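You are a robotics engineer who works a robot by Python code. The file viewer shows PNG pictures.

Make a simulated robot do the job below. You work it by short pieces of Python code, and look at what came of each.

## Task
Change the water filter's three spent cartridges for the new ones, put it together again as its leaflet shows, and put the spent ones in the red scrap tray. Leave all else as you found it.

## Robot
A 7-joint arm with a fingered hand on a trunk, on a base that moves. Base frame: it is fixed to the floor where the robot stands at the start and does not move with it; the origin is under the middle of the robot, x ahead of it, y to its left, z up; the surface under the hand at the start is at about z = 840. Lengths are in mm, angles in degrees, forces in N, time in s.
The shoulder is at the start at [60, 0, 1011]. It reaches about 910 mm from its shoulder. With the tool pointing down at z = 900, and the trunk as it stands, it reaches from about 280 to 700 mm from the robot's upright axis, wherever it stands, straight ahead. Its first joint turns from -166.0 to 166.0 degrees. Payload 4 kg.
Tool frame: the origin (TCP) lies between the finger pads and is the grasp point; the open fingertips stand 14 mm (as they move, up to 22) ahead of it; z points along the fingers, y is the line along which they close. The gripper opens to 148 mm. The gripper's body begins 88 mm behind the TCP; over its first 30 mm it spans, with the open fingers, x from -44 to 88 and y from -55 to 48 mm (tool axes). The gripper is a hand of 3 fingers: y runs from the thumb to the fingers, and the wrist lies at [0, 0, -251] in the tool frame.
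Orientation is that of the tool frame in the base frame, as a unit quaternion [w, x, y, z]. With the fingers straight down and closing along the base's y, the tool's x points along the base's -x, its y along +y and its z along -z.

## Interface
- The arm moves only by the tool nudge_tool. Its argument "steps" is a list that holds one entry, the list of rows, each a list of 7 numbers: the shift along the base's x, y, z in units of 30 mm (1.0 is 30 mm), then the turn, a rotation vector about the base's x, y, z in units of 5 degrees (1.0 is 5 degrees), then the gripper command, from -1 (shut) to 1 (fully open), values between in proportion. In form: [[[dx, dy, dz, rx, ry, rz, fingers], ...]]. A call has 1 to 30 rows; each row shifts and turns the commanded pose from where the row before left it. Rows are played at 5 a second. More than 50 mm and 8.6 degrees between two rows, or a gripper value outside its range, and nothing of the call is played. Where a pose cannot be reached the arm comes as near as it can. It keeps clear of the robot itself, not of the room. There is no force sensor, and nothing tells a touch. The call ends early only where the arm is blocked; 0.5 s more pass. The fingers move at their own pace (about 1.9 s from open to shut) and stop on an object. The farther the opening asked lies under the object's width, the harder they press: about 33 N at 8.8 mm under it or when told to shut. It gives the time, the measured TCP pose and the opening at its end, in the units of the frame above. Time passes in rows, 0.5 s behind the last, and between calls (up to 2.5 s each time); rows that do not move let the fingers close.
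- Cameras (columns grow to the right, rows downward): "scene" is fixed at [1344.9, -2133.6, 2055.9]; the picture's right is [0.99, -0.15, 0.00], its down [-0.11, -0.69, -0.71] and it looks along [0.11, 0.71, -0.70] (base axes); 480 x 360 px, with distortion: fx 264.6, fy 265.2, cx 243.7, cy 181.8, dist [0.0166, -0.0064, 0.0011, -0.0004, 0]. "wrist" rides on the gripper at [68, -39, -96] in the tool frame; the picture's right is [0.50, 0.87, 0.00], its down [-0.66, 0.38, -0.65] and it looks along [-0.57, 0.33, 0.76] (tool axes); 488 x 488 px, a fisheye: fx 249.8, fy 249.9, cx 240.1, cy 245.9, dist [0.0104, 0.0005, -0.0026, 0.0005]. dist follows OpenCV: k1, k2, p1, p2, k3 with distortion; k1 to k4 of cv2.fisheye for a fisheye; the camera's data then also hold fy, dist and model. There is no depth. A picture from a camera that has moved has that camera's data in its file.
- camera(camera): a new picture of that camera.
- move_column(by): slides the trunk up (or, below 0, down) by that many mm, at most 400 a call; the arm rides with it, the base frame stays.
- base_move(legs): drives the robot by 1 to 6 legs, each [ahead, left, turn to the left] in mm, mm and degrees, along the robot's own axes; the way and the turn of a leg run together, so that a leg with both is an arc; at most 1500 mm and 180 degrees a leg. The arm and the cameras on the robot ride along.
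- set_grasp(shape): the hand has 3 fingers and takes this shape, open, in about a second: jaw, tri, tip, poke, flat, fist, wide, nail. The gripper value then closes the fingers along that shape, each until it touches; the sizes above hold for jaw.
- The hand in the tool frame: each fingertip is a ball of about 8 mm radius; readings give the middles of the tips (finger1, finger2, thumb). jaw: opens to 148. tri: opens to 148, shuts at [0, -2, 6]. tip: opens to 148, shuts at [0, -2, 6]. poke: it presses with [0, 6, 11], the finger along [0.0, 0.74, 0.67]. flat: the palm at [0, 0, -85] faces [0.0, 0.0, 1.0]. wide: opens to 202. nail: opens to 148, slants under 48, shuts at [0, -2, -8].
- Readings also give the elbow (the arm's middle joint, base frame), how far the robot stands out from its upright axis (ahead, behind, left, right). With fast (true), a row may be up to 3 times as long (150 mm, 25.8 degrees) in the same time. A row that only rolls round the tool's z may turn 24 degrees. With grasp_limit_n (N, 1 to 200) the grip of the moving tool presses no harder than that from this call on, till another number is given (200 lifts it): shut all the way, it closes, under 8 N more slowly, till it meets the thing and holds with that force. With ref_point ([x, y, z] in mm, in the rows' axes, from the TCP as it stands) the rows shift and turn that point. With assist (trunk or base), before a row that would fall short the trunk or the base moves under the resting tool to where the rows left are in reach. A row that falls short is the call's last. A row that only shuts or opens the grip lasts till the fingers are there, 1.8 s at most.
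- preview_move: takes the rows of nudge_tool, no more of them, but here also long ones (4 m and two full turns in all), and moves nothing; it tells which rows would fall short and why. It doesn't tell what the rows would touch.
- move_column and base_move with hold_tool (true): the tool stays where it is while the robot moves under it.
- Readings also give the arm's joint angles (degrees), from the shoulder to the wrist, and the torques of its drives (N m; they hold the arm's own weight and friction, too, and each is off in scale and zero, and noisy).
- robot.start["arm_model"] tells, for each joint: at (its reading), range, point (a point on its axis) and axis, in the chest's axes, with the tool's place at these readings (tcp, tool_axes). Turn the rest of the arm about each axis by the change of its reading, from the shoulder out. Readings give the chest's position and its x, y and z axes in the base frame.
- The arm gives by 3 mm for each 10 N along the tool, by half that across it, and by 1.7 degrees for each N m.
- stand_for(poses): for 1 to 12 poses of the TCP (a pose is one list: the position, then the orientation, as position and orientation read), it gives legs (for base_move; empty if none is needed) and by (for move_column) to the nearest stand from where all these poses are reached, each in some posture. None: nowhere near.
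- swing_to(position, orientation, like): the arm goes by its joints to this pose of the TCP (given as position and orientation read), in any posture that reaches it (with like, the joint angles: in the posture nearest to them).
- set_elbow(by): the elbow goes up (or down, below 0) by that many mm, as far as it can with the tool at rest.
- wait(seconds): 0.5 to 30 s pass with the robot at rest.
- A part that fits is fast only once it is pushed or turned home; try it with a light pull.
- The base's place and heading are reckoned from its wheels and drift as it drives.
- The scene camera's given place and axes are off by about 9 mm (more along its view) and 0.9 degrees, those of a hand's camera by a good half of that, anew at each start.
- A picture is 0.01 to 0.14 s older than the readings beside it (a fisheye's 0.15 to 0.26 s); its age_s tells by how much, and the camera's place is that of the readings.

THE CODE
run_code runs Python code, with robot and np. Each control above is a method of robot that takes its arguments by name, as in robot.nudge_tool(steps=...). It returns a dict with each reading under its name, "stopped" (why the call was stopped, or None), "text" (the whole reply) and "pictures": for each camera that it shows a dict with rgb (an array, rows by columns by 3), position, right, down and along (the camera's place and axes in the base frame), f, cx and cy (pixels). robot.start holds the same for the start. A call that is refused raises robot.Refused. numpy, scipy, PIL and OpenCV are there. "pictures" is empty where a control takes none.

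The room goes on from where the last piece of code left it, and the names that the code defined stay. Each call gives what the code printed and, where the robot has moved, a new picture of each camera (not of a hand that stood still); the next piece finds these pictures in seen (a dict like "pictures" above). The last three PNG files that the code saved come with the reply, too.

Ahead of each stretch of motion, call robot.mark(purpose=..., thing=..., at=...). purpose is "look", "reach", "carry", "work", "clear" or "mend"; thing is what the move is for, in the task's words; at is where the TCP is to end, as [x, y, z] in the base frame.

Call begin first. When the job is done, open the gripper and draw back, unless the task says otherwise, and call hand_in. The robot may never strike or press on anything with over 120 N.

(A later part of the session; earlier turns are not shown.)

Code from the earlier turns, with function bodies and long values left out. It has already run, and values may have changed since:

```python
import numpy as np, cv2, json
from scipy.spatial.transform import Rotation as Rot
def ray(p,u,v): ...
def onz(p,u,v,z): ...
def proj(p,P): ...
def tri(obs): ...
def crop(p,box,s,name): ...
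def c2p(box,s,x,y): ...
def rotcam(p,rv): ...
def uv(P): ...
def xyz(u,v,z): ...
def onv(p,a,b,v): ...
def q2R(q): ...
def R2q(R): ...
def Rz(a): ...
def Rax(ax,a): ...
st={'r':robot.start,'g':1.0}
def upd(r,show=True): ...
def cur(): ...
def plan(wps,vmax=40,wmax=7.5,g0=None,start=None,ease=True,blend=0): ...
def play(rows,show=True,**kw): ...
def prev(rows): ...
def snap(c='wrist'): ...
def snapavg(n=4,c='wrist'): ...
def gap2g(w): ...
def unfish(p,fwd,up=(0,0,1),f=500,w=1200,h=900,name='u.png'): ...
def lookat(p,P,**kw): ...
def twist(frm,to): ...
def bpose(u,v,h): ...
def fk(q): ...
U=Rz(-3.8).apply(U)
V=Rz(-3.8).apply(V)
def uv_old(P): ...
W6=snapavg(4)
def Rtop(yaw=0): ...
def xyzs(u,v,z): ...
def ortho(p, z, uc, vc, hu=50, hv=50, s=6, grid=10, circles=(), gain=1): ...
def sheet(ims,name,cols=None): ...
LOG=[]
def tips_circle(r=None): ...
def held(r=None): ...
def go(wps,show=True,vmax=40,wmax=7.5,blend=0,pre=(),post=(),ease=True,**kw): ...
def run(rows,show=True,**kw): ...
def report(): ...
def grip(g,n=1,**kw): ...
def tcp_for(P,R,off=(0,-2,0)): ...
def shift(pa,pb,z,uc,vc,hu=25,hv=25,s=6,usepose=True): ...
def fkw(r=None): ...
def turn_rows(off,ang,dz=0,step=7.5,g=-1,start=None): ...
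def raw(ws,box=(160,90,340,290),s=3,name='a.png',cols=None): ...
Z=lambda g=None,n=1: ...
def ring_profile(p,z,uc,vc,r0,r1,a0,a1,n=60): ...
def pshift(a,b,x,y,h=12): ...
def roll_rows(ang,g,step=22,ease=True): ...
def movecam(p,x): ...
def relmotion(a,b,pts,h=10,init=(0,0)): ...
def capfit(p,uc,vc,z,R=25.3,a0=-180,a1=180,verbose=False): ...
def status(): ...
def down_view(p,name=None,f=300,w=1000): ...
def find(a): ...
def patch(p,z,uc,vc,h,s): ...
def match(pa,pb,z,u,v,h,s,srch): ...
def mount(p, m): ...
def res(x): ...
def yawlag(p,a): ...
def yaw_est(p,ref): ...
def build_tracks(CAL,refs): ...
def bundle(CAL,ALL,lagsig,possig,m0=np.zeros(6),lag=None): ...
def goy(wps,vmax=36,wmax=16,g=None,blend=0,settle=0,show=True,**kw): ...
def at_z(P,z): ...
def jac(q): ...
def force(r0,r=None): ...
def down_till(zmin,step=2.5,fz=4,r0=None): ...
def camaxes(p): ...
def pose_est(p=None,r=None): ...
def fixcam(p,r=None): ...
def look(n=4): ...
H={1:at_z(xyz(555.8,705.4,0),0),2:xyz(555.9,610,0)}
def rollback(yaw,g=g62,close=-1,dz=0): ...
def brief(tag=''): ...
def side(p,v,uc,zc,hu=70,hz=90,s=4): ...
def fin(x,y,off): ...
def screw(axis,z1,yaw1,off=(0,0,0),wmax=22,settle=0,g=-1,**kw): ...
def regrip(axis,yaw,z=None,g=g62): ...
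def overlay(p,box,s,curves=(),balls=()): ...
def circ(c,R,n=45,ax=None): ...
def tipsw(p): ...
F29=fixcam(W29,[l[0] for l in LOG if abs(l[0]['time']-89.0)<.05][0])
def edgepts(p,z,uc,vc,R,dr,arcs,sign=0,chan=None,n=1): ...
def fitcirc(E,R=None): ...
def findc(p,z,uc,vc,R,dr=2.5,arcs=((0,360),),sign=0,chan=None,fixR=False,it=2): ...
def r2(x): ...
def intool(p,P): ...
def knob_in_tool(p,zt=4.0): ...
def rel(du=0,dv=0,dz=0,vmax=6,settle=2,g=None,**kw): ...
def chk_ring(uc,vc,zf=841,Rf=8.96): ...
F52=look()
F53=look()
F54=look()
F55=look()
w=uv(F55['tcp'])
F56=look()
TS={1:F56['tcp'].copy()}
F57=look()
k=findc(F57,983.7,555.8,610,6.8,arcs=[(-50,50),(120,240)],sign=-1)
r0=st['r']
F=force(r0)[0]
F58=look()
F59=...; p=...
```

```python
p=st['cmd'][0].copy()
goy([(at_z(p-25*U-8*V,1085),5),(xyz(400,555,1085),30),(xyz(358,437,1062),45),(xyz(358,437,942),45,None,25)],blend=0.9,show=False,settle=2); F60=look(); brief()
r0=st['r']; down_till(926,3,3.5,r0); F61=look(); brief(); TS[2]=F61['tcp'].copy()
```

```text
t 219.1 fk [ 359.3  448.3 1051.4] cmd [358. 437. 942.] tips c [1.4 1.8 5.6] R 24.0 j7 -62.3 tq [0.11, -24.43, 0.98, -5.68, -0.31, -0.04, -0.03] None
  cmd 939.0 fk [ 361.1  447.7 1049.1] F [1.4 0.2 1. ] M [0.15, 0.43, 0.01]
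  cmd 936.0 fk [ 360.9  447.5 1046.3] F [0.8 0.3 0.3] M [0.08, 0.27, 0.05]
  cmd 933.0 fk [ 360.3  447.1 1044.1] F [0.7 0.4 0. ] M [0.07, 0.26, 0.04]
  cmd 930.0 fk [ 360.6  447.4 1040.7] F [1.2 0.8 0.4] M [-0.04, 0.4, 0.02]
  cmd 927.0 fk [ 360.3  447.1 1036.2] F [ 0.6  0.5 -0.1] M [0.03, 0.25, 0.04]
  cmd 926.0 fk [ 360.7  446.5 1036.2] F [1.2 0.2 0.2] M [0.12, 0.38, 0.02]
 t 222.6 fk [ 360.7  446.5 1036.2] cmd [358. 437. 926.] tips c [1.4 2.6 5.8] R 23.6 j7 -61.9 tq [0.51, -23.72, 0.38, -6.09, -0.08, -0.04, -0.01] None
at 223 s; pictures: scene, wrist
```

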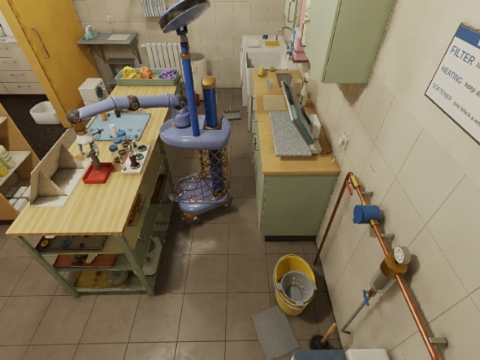

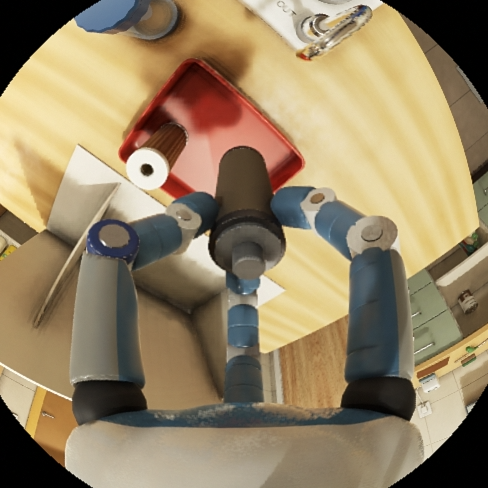

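```python
print([l[0]['text'] for l in LOG if abs(l[0]['time']-219.1)<.05][0])
def resync():
    P,R=pose_est(); y=st['yaw']; e=np.degrees((R*Rtop(y).inv()).as_rotvec()); print('resync',uv(P),'rot off',r2(e)); st['cmd']=(P,Rtop(y+e[2])); st['yaw']=y+e[2]; return e
resync()
```

```text
time: 219.1
position: [700.0, -729.2, 1050.8]
orientation: [-0.002, 1.0, 0.021, -0.002]
finger_gap: 32.5
shape: jaw
fingertips: [[22.3, 13.5, 6.1], [-20.4, 11.7, 5.4], [-0.3, -22.1, 5.2]]
joint angles: [-42.8, 72.4, -4.4, 8.6, 3.9, 99.0, -62.3]
joint torques: [0.11, -24.43, 0.98, -5.68, -0.31, -0.04, -0.03]
elbow: [970.2, -571.9, 1215.9]
out of reach, approached as far as the arm can: row 10 (row 10: the arm is stretched; short by 8.0 mm and 1.0 degrees)
joints allow a turn about the tool's z of: [230.0, -110.0]
trunk travel left (down, up): [-583.0, 7.0]
robot x, y, heading: [1317.0, -415.5, 167.9]
stands out: [591.0, 346.0, 489.0, 305.0]
chest position: [1316.3, -415.5, 1148.2]
chest axes: [[-0.978, 0.2085, -0.0001], [-0.2085, -0.978, -0.0001], [-0.0001, -0.0001, 1.0]]
resync [ 360.3  446.3 1035.9] rot off [0.12, 0.21, -0.84]
at 223 s; pictures: none, as the robot has not moved
```

```python
class Short(Exception): pass
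def run(rows,show=True,**kw):
    k=int(np.ceil(len(rows)/30)); n=int(np.ceil(len(rows)/k))
    for i in range(0,len(rows),n):
        part=rows[i:i+n]; p,R=st['cmd']
        r=robot.nudge_tool(steps=[part],**kw); st['g']=part[-1][6]; st['r']=r
        for w in part: p=p+30*np.array(w[:3]); R=Rot.from_rotvec(np.radians(5*np.array(w[3:6])))*R
        st['cmd']=(p,R); LOG.append((r,p,R))
        if r['stopped'] or 'out of reach' in r['text'] or np.linalg.norm(np.array(r['position'])-p)>15:
            print(r['text']); raise Short()
    if show: report()
    return r
wp=[(xyz(360,444,990),45),(xyz(359,440,941),45,None,20)]
goy(wp,preview=True)
goy(wp,vmax=25,show=False,settle=2); F60=look(); brief()
r0=st['r']; down_till(926,3,3.5,r0); F61=look(); brief(); TS[2]=F61['tcp'].copy()
```

```text
5 rows: every row is in reach
fingertips at the last pose, as now bent (base frame): [[721.0, -748.0, 935.0], [679.0, -749.0, 936.0], [697.0, -715.0, 935.0]]
 t 224.2 fk [359.7 441.2 940.4] cmd [359. 440. 941.] tips c [1.4 2.6 5.7] R 23.6 j7 -62.1 tq [0.04, -24.23, 0.39, -6.11, -0.07, -0.05, 0.01] None
  cmd 938.0 fk [359.9 441.2 938.2] F [ 0.1 -0.5 -0.1] M [0.11, 0.06, 0.0]
  cmd 935.0 fk [360.1 441.4 935.3] F [-0.1 -0.1  1. ] M [0.03, 0.06, 0.0]
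  cmd 932.0 fk [360.  440.6 934.9] F [-0.4  0.5  6.6] M [-0.01, 0.05, 0.0]
 t 226.2 fk [360.  440.6 934.9] cmd [359. 440. 932.] tips c [1.1 2.4 5.2] R 23.4 j7 -62.1 tq [-0.4, -19.86, 0.72, -4.02, 0.13, -0.01, 0.01] None
at 226 s; pictures: scene, wrist
```

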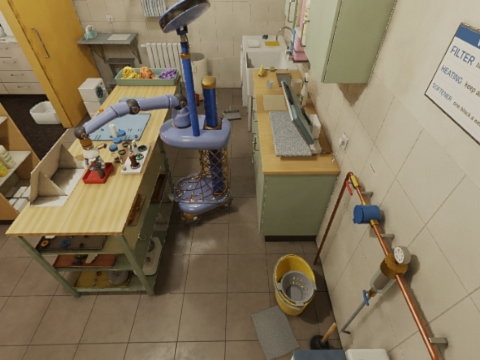

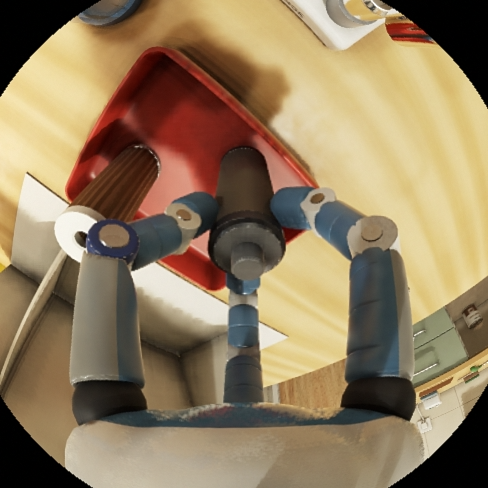

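```python
robot.mark(purpose="clear",thing="second spent cartridge",at=[float(x) for x in at_z(TS[2],980)])
run([[0,0,1.5/30,0,0,0,-1],[0,0,0,0,0,0,gap2g(50)]],False)
robot.mark(purpose="reach",thing="third spent cartridge",at=[float(x) for x in at_z(H[3],964)])
p=st['cmd'][0].copy()
goy([(at_z(p,980),45,None,16),(xyz(378,475,1035),35),(xyz(520,515,1038),5),(xyz(556.3,514.5,1016),0,None,25)],blend=0.8,show=False,settle=3); F62=look(); brief()
k=findc(F62,983.7,555.8,515.5,6.8,dr=2,arcs=[(-75,75)],sign=-1,fixR=True); print('knob',r2(k),'tcp',uv(F62['tcp']))
sheet([ortho(F62,983.7,556,515,25,25,12,5,circles=[k[:3]]),ortho(F62,870,556,610,40,40,7.5,5)],'a.png')
```

```text
t 230.8 fk [ 555.6  515.6 1015.9] cmd [ 556.3  514.5 1016. ] tips c [-0.2 -0.   6. ] R 32.6 j7 -11.7 tq [0.57, -14.54, -0.21, -5.63, -0.01, 0.1, -0.01] None
knob [554.73, 515.09, 6.8, 0.05] tcp [ 555.3  515.1 1015.6]
at 231 s; pictures: scene, wrist, a.png
```

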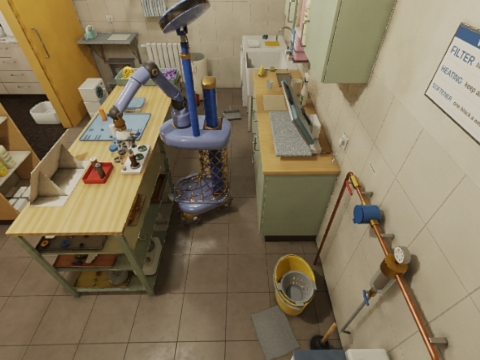

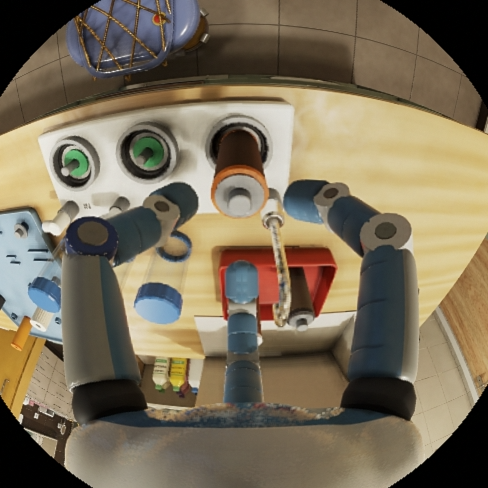

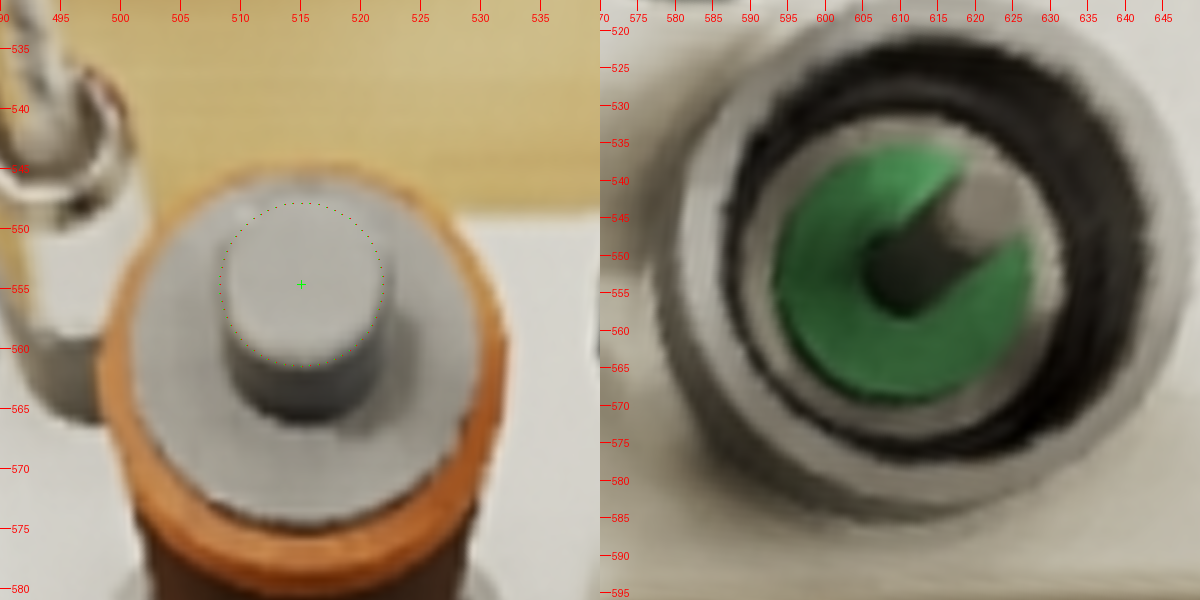

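```python
rel(-0.3,0,-52,vmax=18,settle=1,g=gap2g(48)); r0=st['r']
grip(-1,1,grasp_limit_n=15,show=False); brief('grip')
robot.mark(purpose="carry",thing="third spent cartridge",at=[float(x) for x in xyz(363,513,935)])
p=st['cmd'][0].copy()
goy([(p+[0,0,6],None,None,4),(p+[0,0,28],None,None,9),(p+[0,0,75],None,None,20)],show=False,settle=2); F63=look(); brief()
goy([(at_z(p-20*U+15*V,1085),5),(xyz(440,548,1088),25),(xyz(363,512,1075),45),(xyz(363,512,941),45,None,25)],blend=0.8,show=False,settle=2); F64=look(); brief()
r0=st['r']; down_till(926,3,3.5,r0); F65=look(); brief(); TS[3]=F65['tcp'].copy()
overlay(F63,(60,80,330,280),4).save('a.png')
```

```text
grip t 233.2 fk [555.9 515.9 963.6] cmd [556.  514.5 964. ] tips c [-0.9  0.6  5.8] R 23.8 j7 -13.6 tq [0.19, -15.62, -0.38, -4.91, -0.01, -0.06, 0.0] None
 t 235.4 fk [ 555.5  515.3 1039.5] cmd [ 556.   514.5 1039. ] tips c [-1.1  0.6  5.5] R 23.6 j7 -11.9 tq [0.2, -14.71, -0.32, -5.68, -0.03, 0.02, 0.02] None
 t 238.6 fk [363.8 511.6 941.5] cmd [363. 512. 941.] tips c [-1.7  0.4  5.8] R 23.3 j7 -68.7 tq [0.09, -22.16, -0.07, -5.69, -0.06, -0.06, 0.03] None
  cmd 938.0 fk [363.6 511.5 939.4] F [ 0.6  0.4 -0.1] M [-0.09, 0.17, -0.02]
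  cmd 935.0 fk [363.2 511.9 935.7] F [ 0.8  0.1 -0.3] M [-0.02, 0.25, -0.02]
  cmd 932.0 fk [363.9 511.3 935.2] F [-0.2  0.3  3.6] M [-0.03, 0.05, -0.02]
 t 240.4 fk [363.9 511.3 935.2] cmd [363. 512. 932.] tips c [-1.5  0.5  4.8] R 23.5 j7 -68.6 tq [-0.15, -19.88, 0.09, -4.58, 0.01, 0.01, 0.01] None
at 240 s; pictures: scene, wrist, a.png
```

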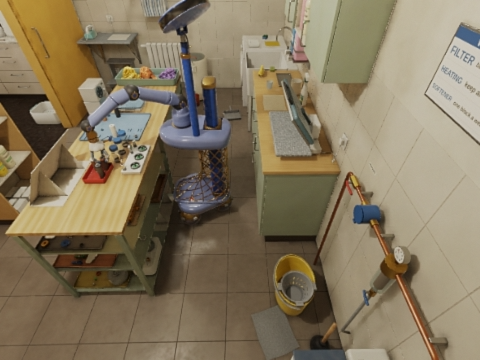

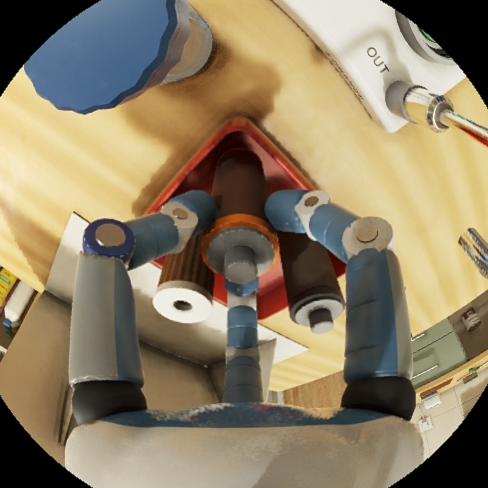

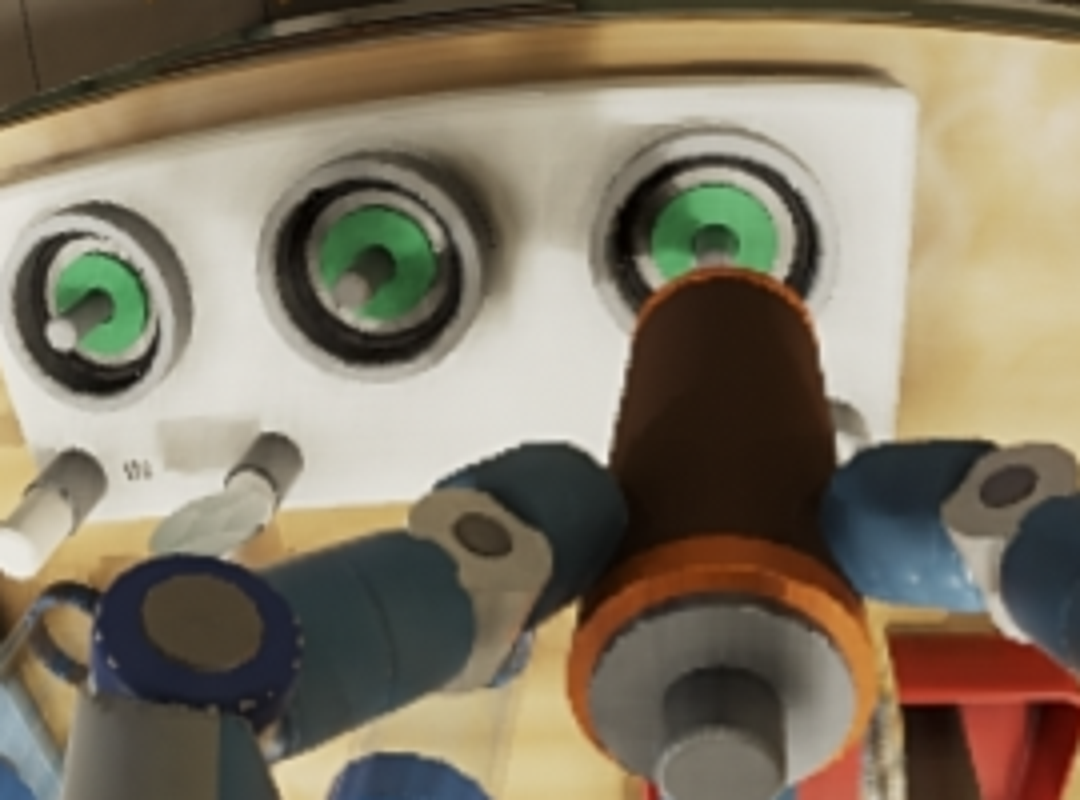

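```python
print('white top', uv(onz(F29,200,343,942)), uv(onz(W6,225,117,942)), uv(tri([(F29,200,343),(W6,225,117)])[0]))
robot.mark(purpose="clear",thing="third spent cartridge",at=[float(x) for x in at_z(TS[3],980)])
run([[0,0,1/30,0,0,0,-1],[0,0,0,0,0,0,gap2g(48)]],False)
WH=at_z(tri([(F29,200,343),(W6,225,117)])[0],0)
robot.mark(purpose="reach",thing="new white cartridge",at=[float(x) for x in at_z(WH,934)])
p=st['cmd'][0].copy()
goy([(at_z(p,985),45,None,16),(at_z(p+40*V-10*U,1015),40),(at_z(WH-40*V,1010),5,gap2g(56)),(at_z(WH,982),0,gap2g(56),25)],blend=0.8,show=False,settle=3); F66=look(); brief()
w=uv(F66['tcp']); print(w)
sheet([ortho(F66,942,w[0],w[1],30,30,12,5,circles=[(w[0],w[1],18)]),ortho(F66,842,w[0],w[1],45,45,8,5,circles=[(w[0],w[1],18)])],'a.png')
```

```text
white top [289.7 902.4 942. ] [290.6 907.1 942. ] [284.3 907.4 937.7]
 t 245.8 fk [285.3 908.7 982.8] cmd [284.3 907.4 982. ] tips c [-0.1 -0.3  5.9] R 35.4 j7 -70.7 tq [-0.26, -19.59, -1.27, -5.27, -0.08, -0.01, 0.04] None
[285.1 908.6 982.5]
at 246 s; pictures: scene, wrist, a.png
```

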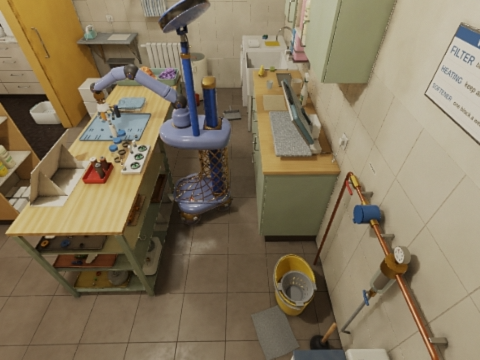

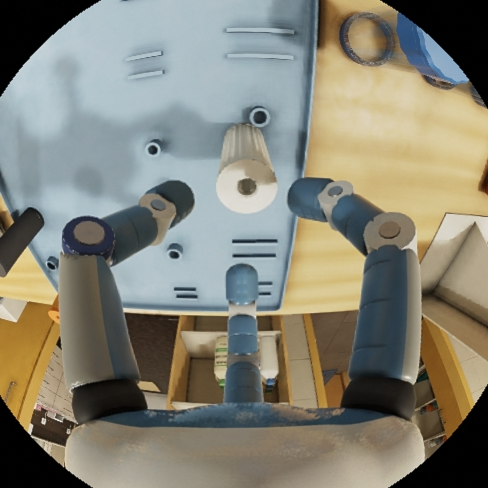

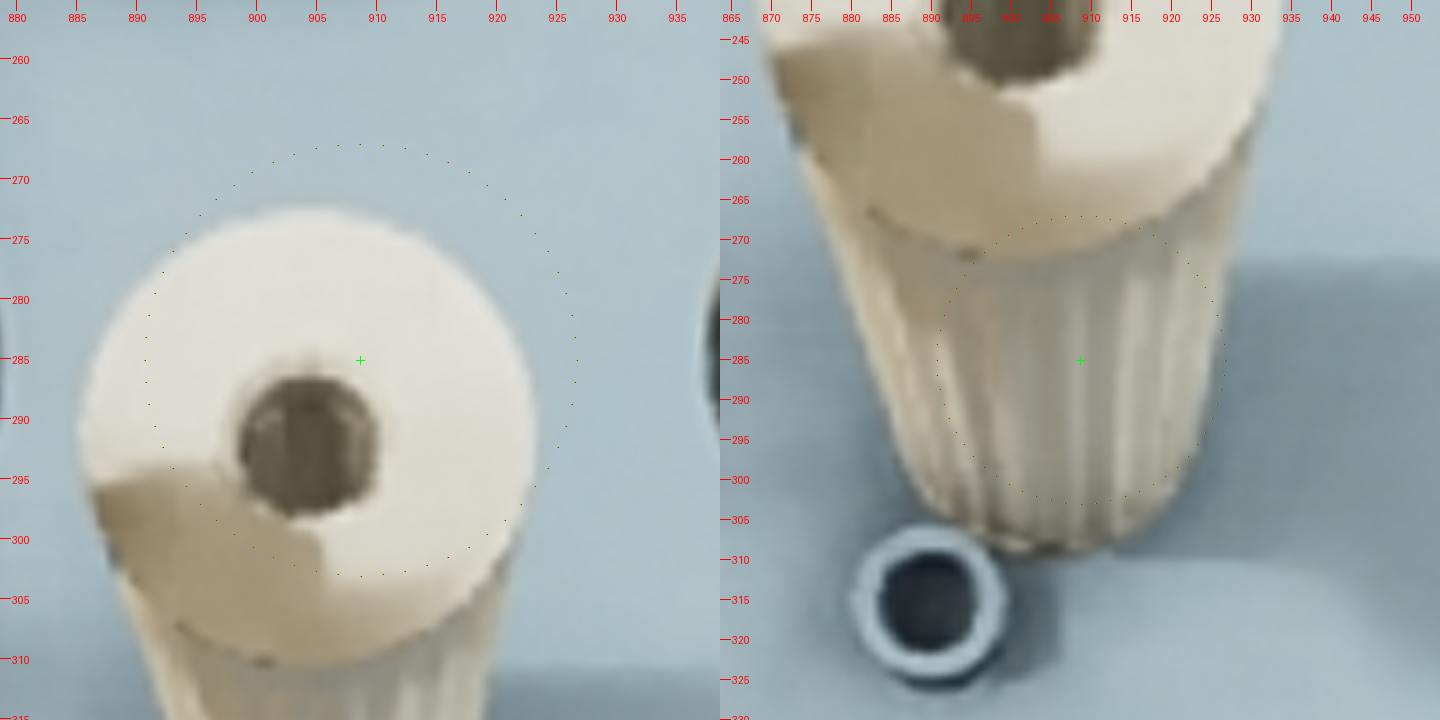

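```python
p=st['cmd'][0].copy(); d=6.1*U-4.3*V
goy([(p+d+[0,0,-22],0,gap2g(52),15),(p+d+[0,0,-48.5],0,gap2g(48),15)],show=False,settle=2); F67=look(); brief()
b=findc(F67,942.5,291.2,904.3,18.9,arcs=[(110,250)],sign=-1); print('top',r2(b),'tcp',uv(F67['tcp']))
overlay(F67,(180,110,300,290),5).save('a.png')
```

```text
t 247.3 fk [291.9 905.1 932.6] cmd [290.4 903.1 933.5] tips c [ 0.5 -0.   6.1] R 31.8 j7 -70.9 tq [0.18, -19.72, -1.19, -5.01, -0.07, -0.04, 0.02] None
top [292.94, 904.07, 18.58, 0.13] tcp [291.4 904.  933. ]
at 247 s; pictures: scene, wrist, a.png
```

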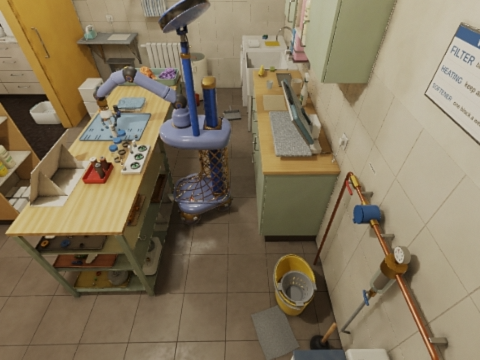

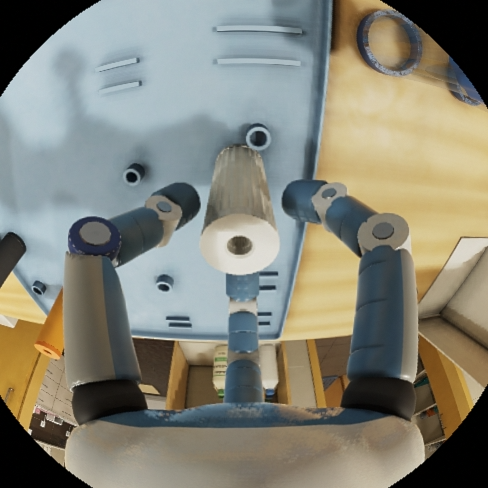

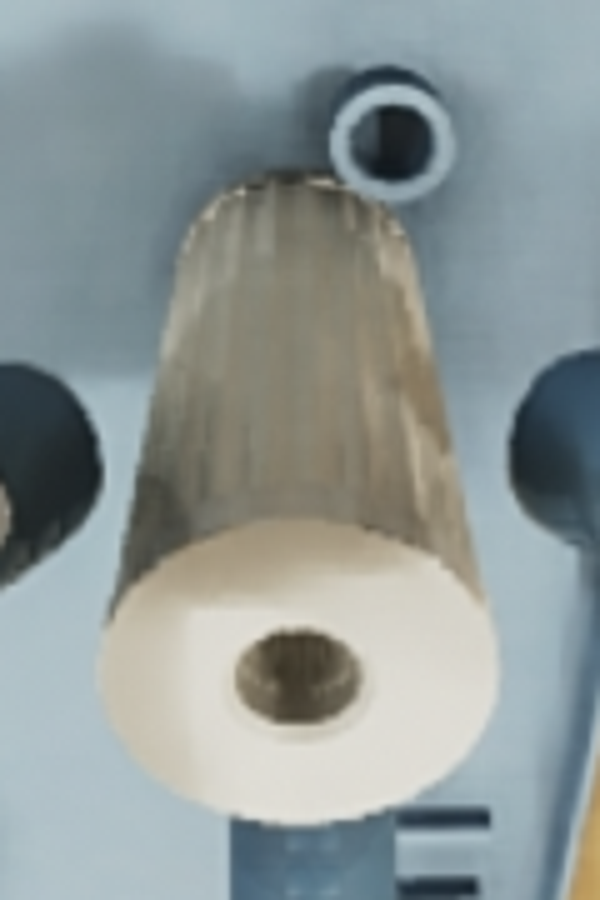

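```python
grip(-1,2,grasp_limit_n=15,show=False); brief('grip'); F68=look()
robot.mark(purpose="carry",thing="new white cartridge",at=[float(x) for x in at_z(H[1],964)])
p=st['cmd'][0].copy()
goy([(p+[0,0,20],0,None,10),(at_z(p+30*U-5*V,1045),0),(xyz(480,850,1072),0),(xyz(555.5,725,1062),0),(xyz(556,704.5,1040),0,None,22)],blend=0.9,show=False,settle=3); F69=look(); brief()
sheet([overlay(p,(180,90,300,290),4.5) for p in (F68,F69,F54)],'a.png')
```

```text
grip t 248.6 fk [291.8 905.1 932.5] cmd [290.4 903.1 933.5] tips c [ 2.  -0.4  5.5] R 23.9 j7 -70.9 tq [0.15, -19.61, -1.17, -5.38, -0.06, 0.03, 0.01] None
 t 252.5 fk [ 556.3  703.9 1039.4] cmd [ 556.   704.5 1040. ] tips c [ 1.6 -0.6  5.5] R 23.7 j7 -28.2 tq [0.38, -9.58, 0.19, -4.96, 0.01, 0.0, -0.03] None
at 253 s; pictures: scene, wrist, a.png
```

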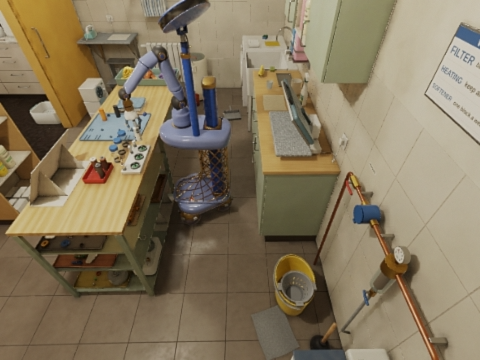

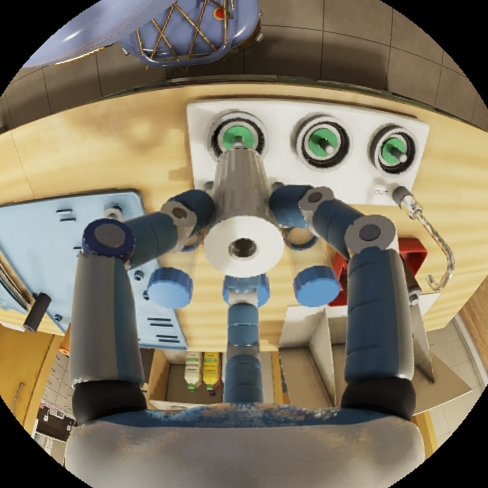

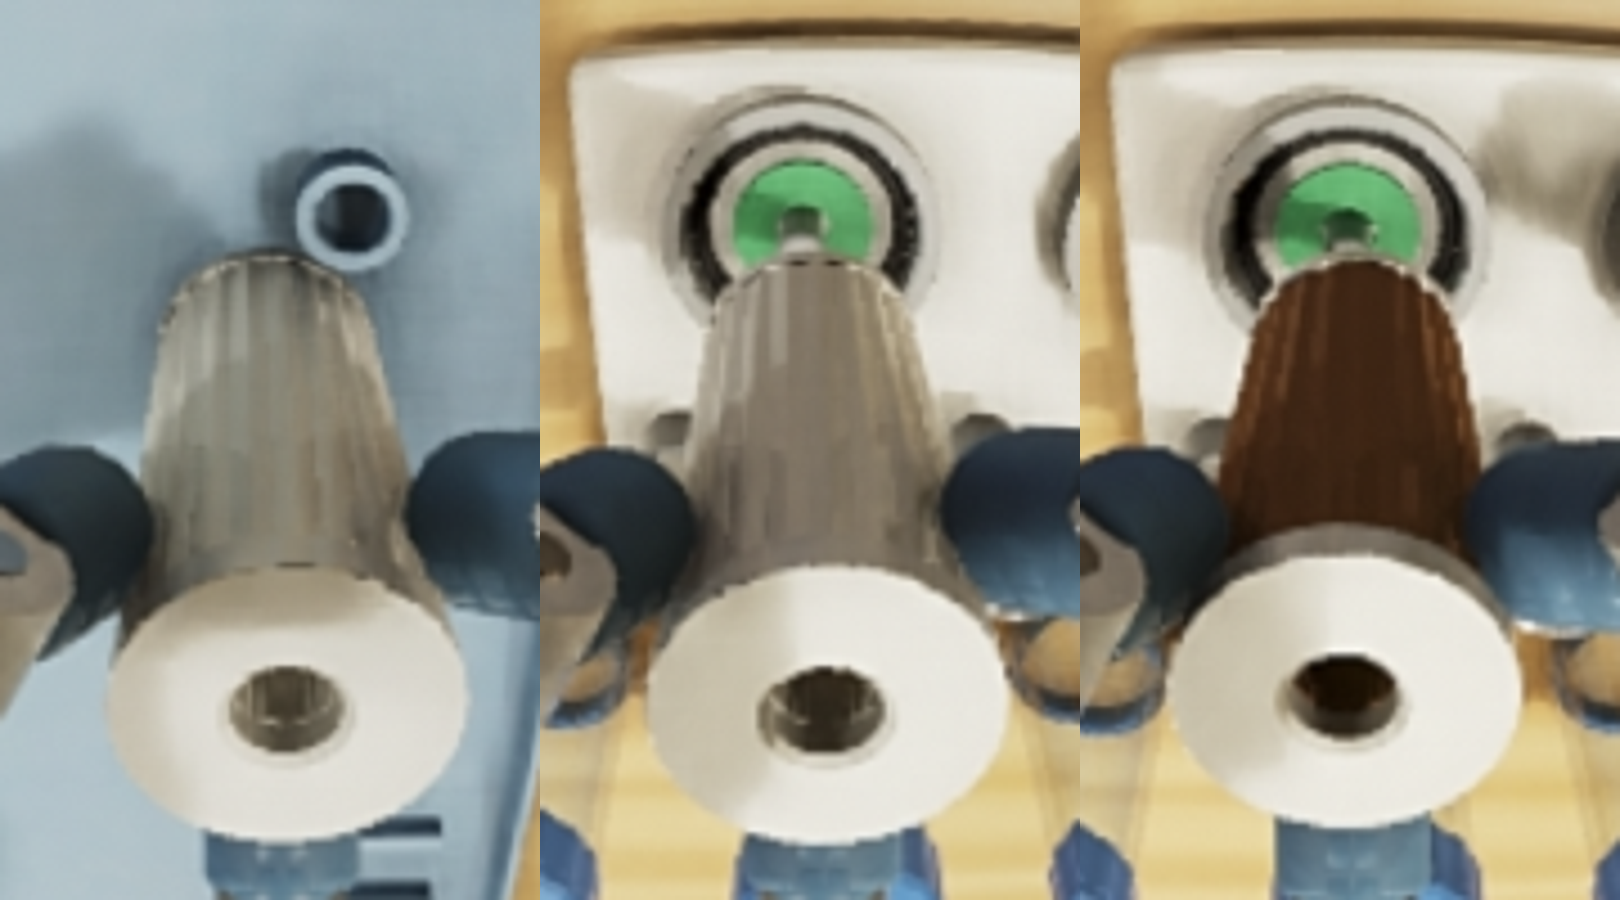

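```python
GCH=(-.5,1,-.5)
def gasket(p,i_uv,z,arcs=None,R=17.0):
    if arcs is None:
        c=uv(p['position']); a=np.degrees(np.arctan2(c[1]-i_uv[1],c[0]-i_uv[0])); arcs=[(a-110,a+110)]
    return findc(p,z,i_uv[0],i_uv[1],R,dr=4,arcs=arcs,sign=-1,chan=GCH,it=3)
for z in (868,870,872):
    print(z)
    for n,p,c in [('54',F54,(556,705.4)),('69',F69,(556,705.4)),('57',F57,(556,705.4)),('59',F59,(556,705.4)),('62',F62,(556,705.4)),('63',F63,(556,705.4)),('59',F59,(556,610)),('69',F69,(556,610)),('62',F62,(556,610)),('63',F63,(556,515)),('69',F69,(556,515))]:
        print('  ',n,r2(gasket(p,c,z)),end='')
    print()
for n,p,z in [('52',F52,972),('53',F53,F53['tcp'][2]+8.3),('54',F54,F54['tcp'][2]+8.3),('67',F67,942),('68',F68,942),('69',F69,F69['tcp'][2]+9)]:
    w=uv(p['tcp']); t=findc(p,z,w[0],w[1],18.7,dr=3,arcs=[(-50,50),(75,150),(210,285)],sign=-1); print(n,'tcp',w,'top',r2(t),'z',round(z,1))
```

```text
868
   54 [554.37, 705.95, 16.9, 0.16]   69 [553.74, 705.06, 16.85, 0.33]   57 [551.99, 706.02, 17.13, 0.26]   59 [552.64, 706.13, 16.88, 0.26]   62 [550.45, 706.38, 16.8, 0.34]   63 [550.38, 706.85, 16.87, 0.32]   59 [554.12, 611.18, 16.75, 0.22]   69 [555.05, 609.92, 16.84, 0.31]   62 [551.93, 611.31, 16.92, 0.25]   63 [553.08, 516.13, 17.09, 0.18]   69 [556.0, 514.03, 16.9, 0.26]
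870
   54 [554.95, 705.96, 16.81, 0.18]   69 [554.15, 705.02, 16.83, 0.33]   57 [552.56, 705.23, 17.03, 0.27]   59 [553.33, 705.54, 16.73, 0.26]   62 [551.1, 705.06, 16.67, 0.38]   63 [551.0, 705.45, 16.77, 0.3]   59 [554.75, 611.16, 16.59, 0.23]   69 [555.67, 610.59, 16.78, 0.29]   62 [552.57, 610.53, 16.8, 0.25]   63 [553.72, 516.12, 16.93, 0.2]   69 [556.59, 515.31, 16.85, 0.25]
872
   54 [555.49, 705.91, 16.7, 0.17]   69 [554.72, 705.05, 16.77, 0.26]   57 [553.2, 704.43, 16.87, 0.24]   59 [553.89, 704.74, 16.58, 0.26]   62 [551.74, 703.59, 16.56, 0.32]   63 [551.36, 704.34, 16.88, 0.33]   59 [555.38, 611.18, 16.5, 0.16]   69 [556.2, 611.36, 16.61, 0.27]   62 [553.27, 609.74, 16.65, 0.26]   63 [554.3, 516.14, 16.85, 0.22]   69 [557.16, 516.76, 16.75, 0.25]
52 tcp [555.9 705.2 964.4] top [556.55, 705.37, 18.78, 0.1] z 972
53 tcp [556. 705. 967.] top [557.23, 705.43, 18.68, 0.16] z 975.3
54 tcp [ 556.5  705.2 1031.5] top [557.65, 705.86, 18.72, 0.1] z 1039.8
67 tcp [291.4 904.  933. ] top [292.59, 904.09, 18.75, 0.1] z 942
68 tcp [291.3 904.  932.9] top [291.23, 902.2, 18.97, 0.19] z 942
69 tcp [ 556.   703.5 1039.5] top [556.05, 701.58, 19.06, 0.13] z 1048.5
at 253 s; pictures: none, as the robot has not moved
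```

```python
ZG=870.5; RC=19.05
def bottom(p,dz_top=7.5,sign=0,chan=None,arc=70,show=True,R=RC,c0=None,dr=4):
    w=uv(p['tcp']); z=w[2]+dz_top-100; c=uv(p['position']); c0=w if c0 is None else c0; a=np.degrees(np.arctan2(c[1]-c0[1],c[0]-c0[0]))
    f=findc(p,z,c0[0],c0[1],R,dr=dr,arcs=[(a-arc,a+arc)],sign=sign,chan=chan,fixR=True,it=3)
    return f,z,ortho(p,z,f[0]+8,f[1],20,26,11,5,circles=[f[:3]])
ims=[]
for n,p,dz in [('52',F52,6),('54',F54,6.3),('59',F59,7.4),('67',F67,7.3),('68',F68,7.4),('69',F69,8)]:
    f,z,im=bottom(p,dz); ims.append(im); print(n,r2(f),'rel tcp',r2(f[:2]-uv(p['tcp'])[:2]))
sheet(ims,'a.png',3)
```

```text
52 [557.49, 704.42, 19.05, 0.38] rel tcp [1.63, -0.77]
54 [551.67, 704.67, 19.05, 0.24] rel tcp [-4.79, -0.48]
59 [554.5, 609.15, 19.05, 0.11] rel tcp [-1.16, -1.17]
67 [289.83, 904.94, 19.05, 0.32] rel tcp [-1.53, 0.98]
68 [288.67, 903.44, 19.05, 0.46] rel tcp [-2.66, -0.51]
69 [552.81, 703.58, 19.05, 0.3] rel tcp [-3.22, 0.06]
at 253 s; pictures: a.png
```

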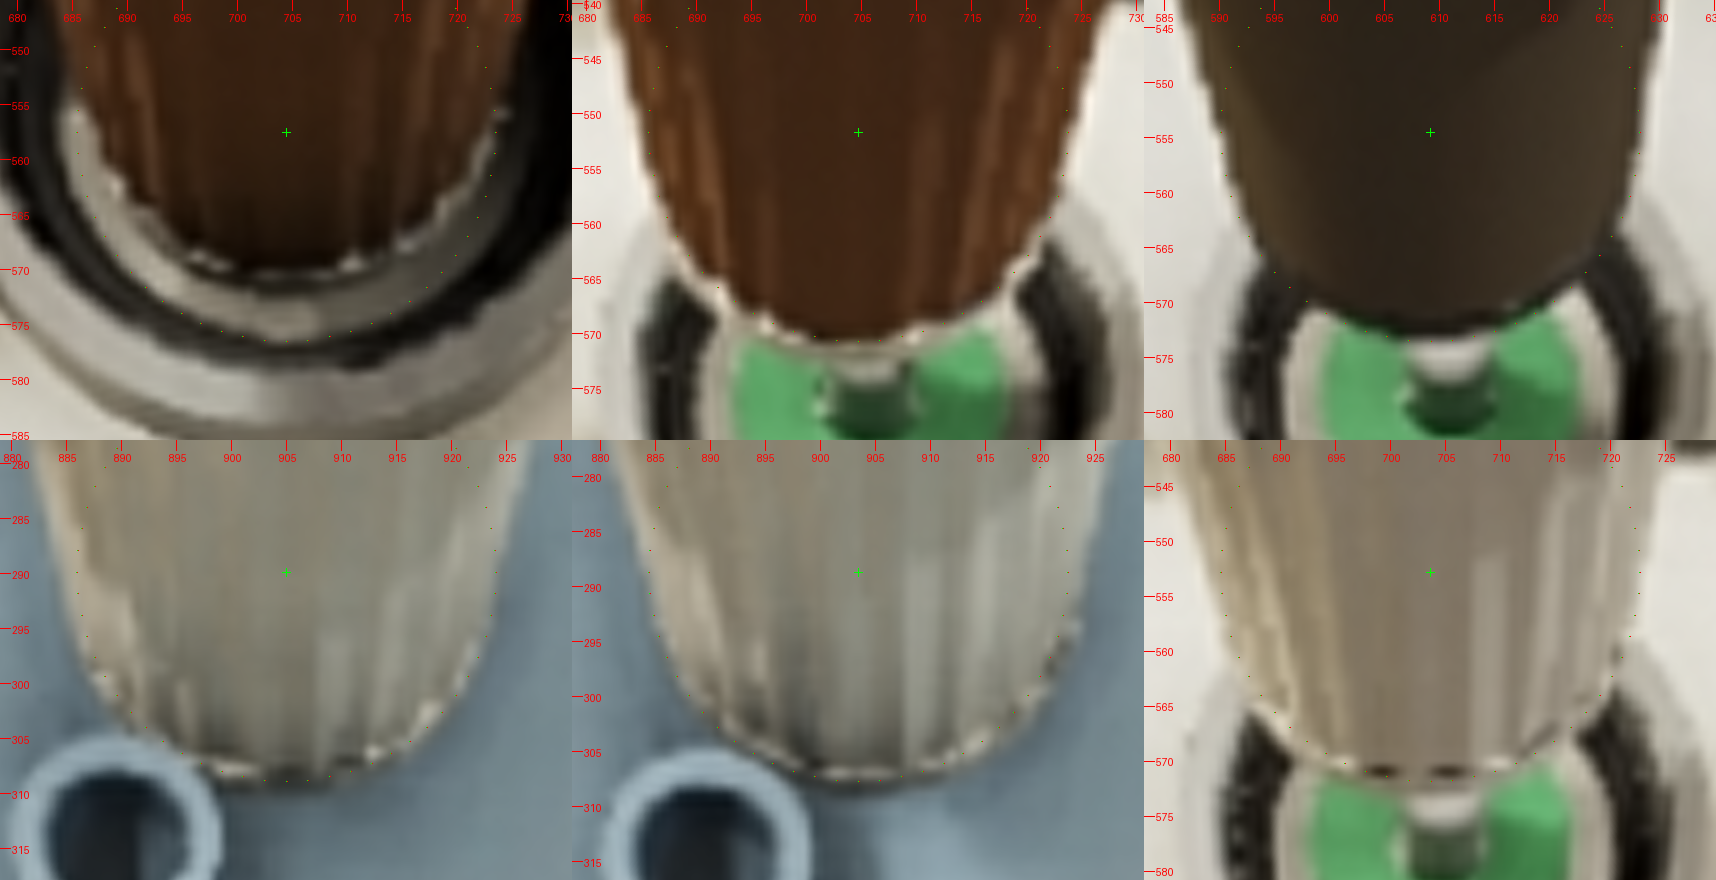

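```python
def chk_cart(c,dz_top=8,sign=0,chan=None,name='a.png',Rb=17.6,c0=None):
    p=look(); w=uv(p['tcp']); cp=uv(p['position']); a=np.degrees(np.arctan2(cp[1]-c[1],cp[0]-c[0]))
    g=gasket(p,c,ZG,arcs=[(a-55,a+55)],R=16.8); g=findc(p,ZG,g[0],g[1],16.8,dr=1.5,arcs=[(a-60,a+60)],sign=-1,chan=GCH,fixR=True)
    zb=w[2]+dz_top-100
    print('tcp',w,'gasket',r2(g),'zb',round(zb,1))
    sheet([ortho(p,ZG,g[0]+5,g[1],28,30,13,5,circles=[g[:3]]),ortho(p,zb,g[0]+5,g[1],28,30,13,5,circles=[(g[0],g[1],17.0),(g[0],g[1],19)])],name); return p,g
rel(-0.5,1.4,-47,vmax=16,settle=3); brief(); r0=st['r']
F70,g=chk_cart((555,705.4))
```

```text
t 254.0 fk [556.3 706.4 992.6] cmd [555.5 705.9 993. ] tips c [ 1.8 -0.7  5.3] R 23.6 j7 -28.9 tq [0.16, -10.52, 0.21, -4.45, -0.02, 0.05, 0.0] None
tcp [555.8 706.8 992.3] gasket [555.33, 705.35, 16.8, 0.19] zb 900.3
at 254 s; pictures: scene, wrist, a.png
```

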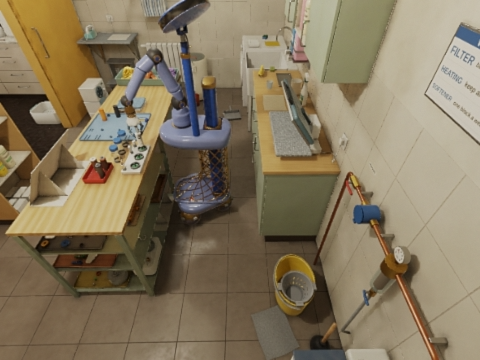

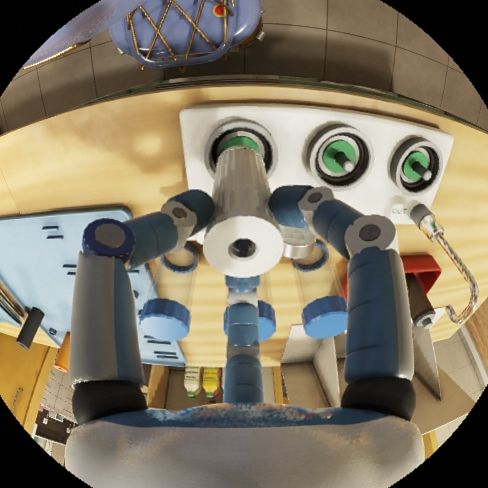

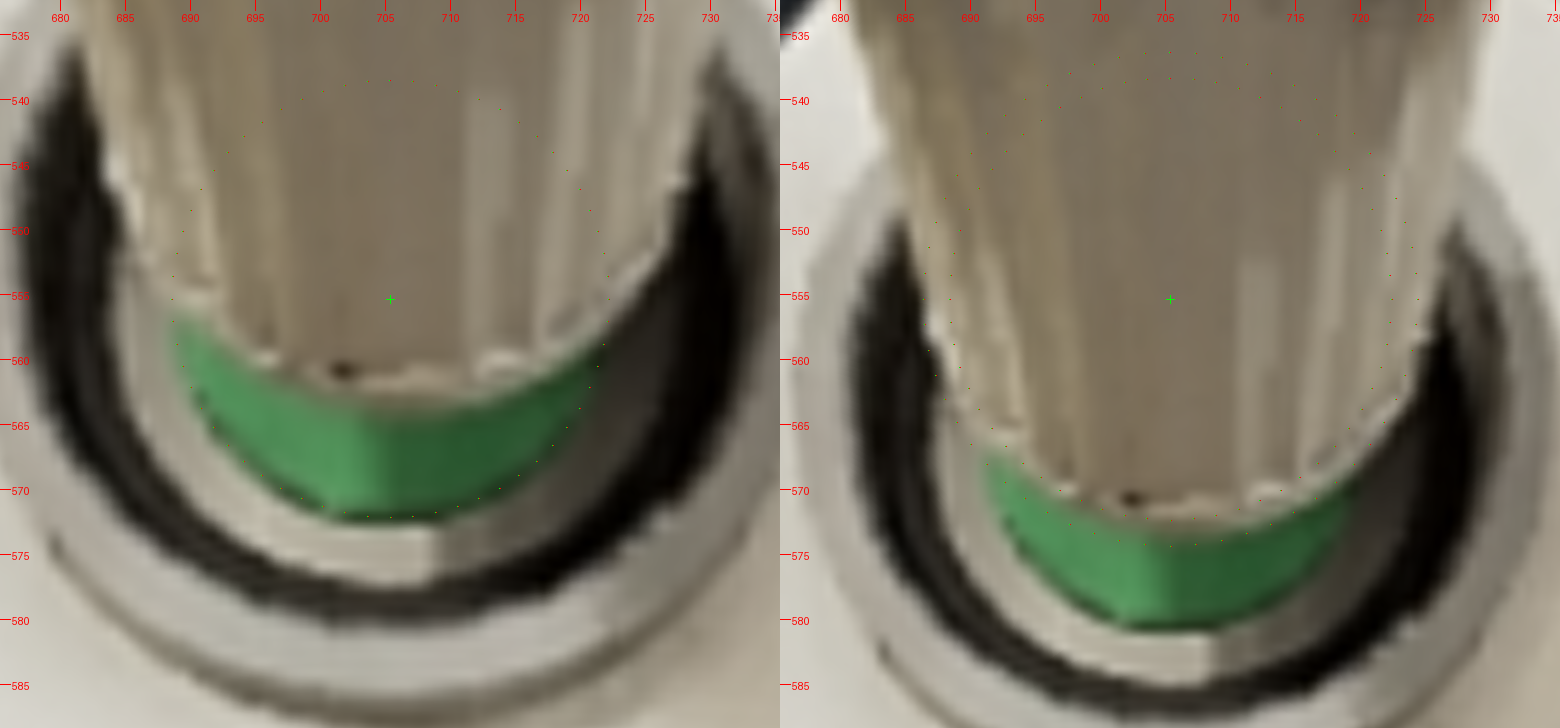

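```python
rel(-0.5,-0.7,-9,vmax=5,settle=1); brief(); print(force(r0))
if force(r0)[0][2]<4:
    rel(0,0,-4,vmax=4,settle=1); brief(); print(force(r0))
F71=look(); sheet([overlay(p,(190,110,290,290),4.5) for p in (F70,F71)],'a.png')
```

```text
t 255.3 fk [555.1 705.5 985.4] cmd [555.  705.2 984. ] tips c [1.2 0.6 5.3] R 23.5 j7 -30.1 tq [0.12, -10.47, 0.24, -4.41, -0.05, 0.04, 0.02] None
(array([-0.1,  0.1,  0.2]), array([-0.1, -0.1,  0. ]))
 t 256.2 fk [555.4 704.9 981.7] cmd [555.  705.2 980. ] tips c [1.4 0.2 6.1] R 24.2 j7 -30.1 tq [-0.11, -10.59, 0.16, -4.18, -0.04, 0.08, 0.03] None
(array([-0.9, -0.1,  0. ]), array([-0.1, -0.2,  0. ]))
at 256 s; pictures: scene, wrist, a.png
```

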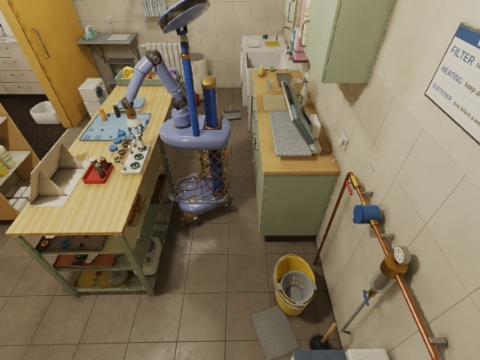

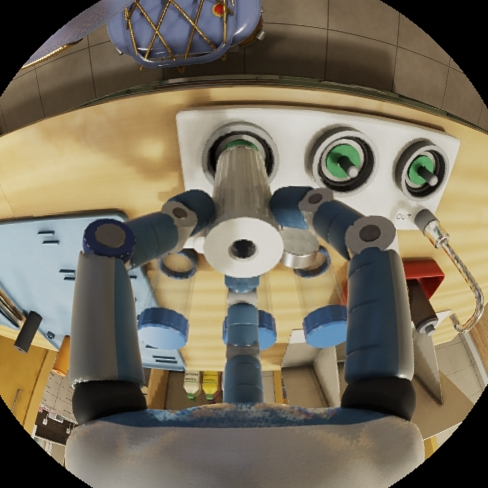

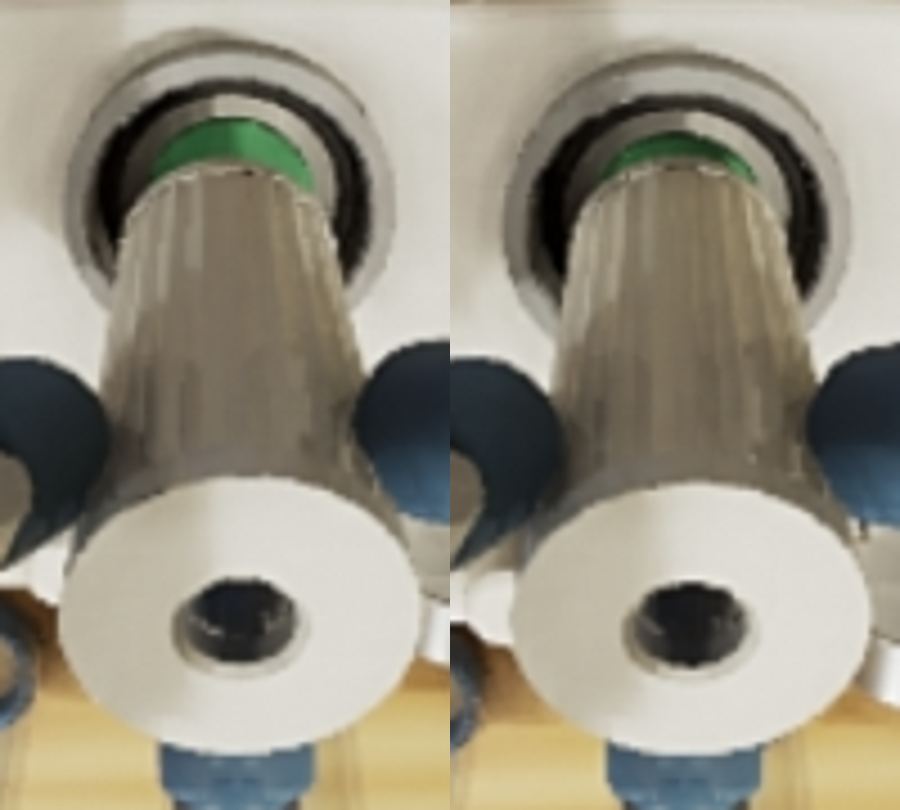

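```python
rel(0,0,-13,vmax=6,settle=1); brief(); F=force(r0)[0]; print(F)
if F[2]<5: down_till(955,2.5,7,r0)
F72=look(); brief(); sheet([overlay(p,(190,110,290,290),4.5) for p in (F52,F72)],'a.png')
```

```text
t 257.7 fk [555.2 705.5 967.2] cmd [555.  705.2 967. ] tips c [1.  0.2 6.1] R 22.9 j7 -30.4 tq [-0.03, -10.97, 0.23, -4.21, -0.03, 0.04, 0.01] None
[-1.2 -0.4 -0.8]
  cmd 964.5 fk [555.1 704.6 965.1] F [-1.  -0.5  0.3] M [0.1, -0.27, 0.02]
  cmd 962.0 fk [554.8 704.5 962.8] F [-1.7 -1.  -0.2] M [0.24, -0.47, 0.02]
  cmd 959.5 fk [554.9 705.8 960.9] F [-1.3 -0.8  1.2] M [0.15, -0.4, 0.02]
  cmd 957.0 fk [555.4 706.1 960. ] F [-1.1 -0.6  5.2] M [0.23, -0.37, 0.01]
  cmd 955.0 fk [555.5 706.2 959.3] F [-0.7  0.4  9.3] M [-0.07, -0.31, 0.04]
 t 260.8 fk [555.5 706.2 959.3] cmd [555.  705.2 955. ] tips c [0.5 0.7 5.7] R 23.4 j7 -30.7 tq [-0.14, -7.66, 0.39, -2.51, -0.03, -0.11, 0.04] None
at 261 s; pictures: scene, wrist, a.png
```

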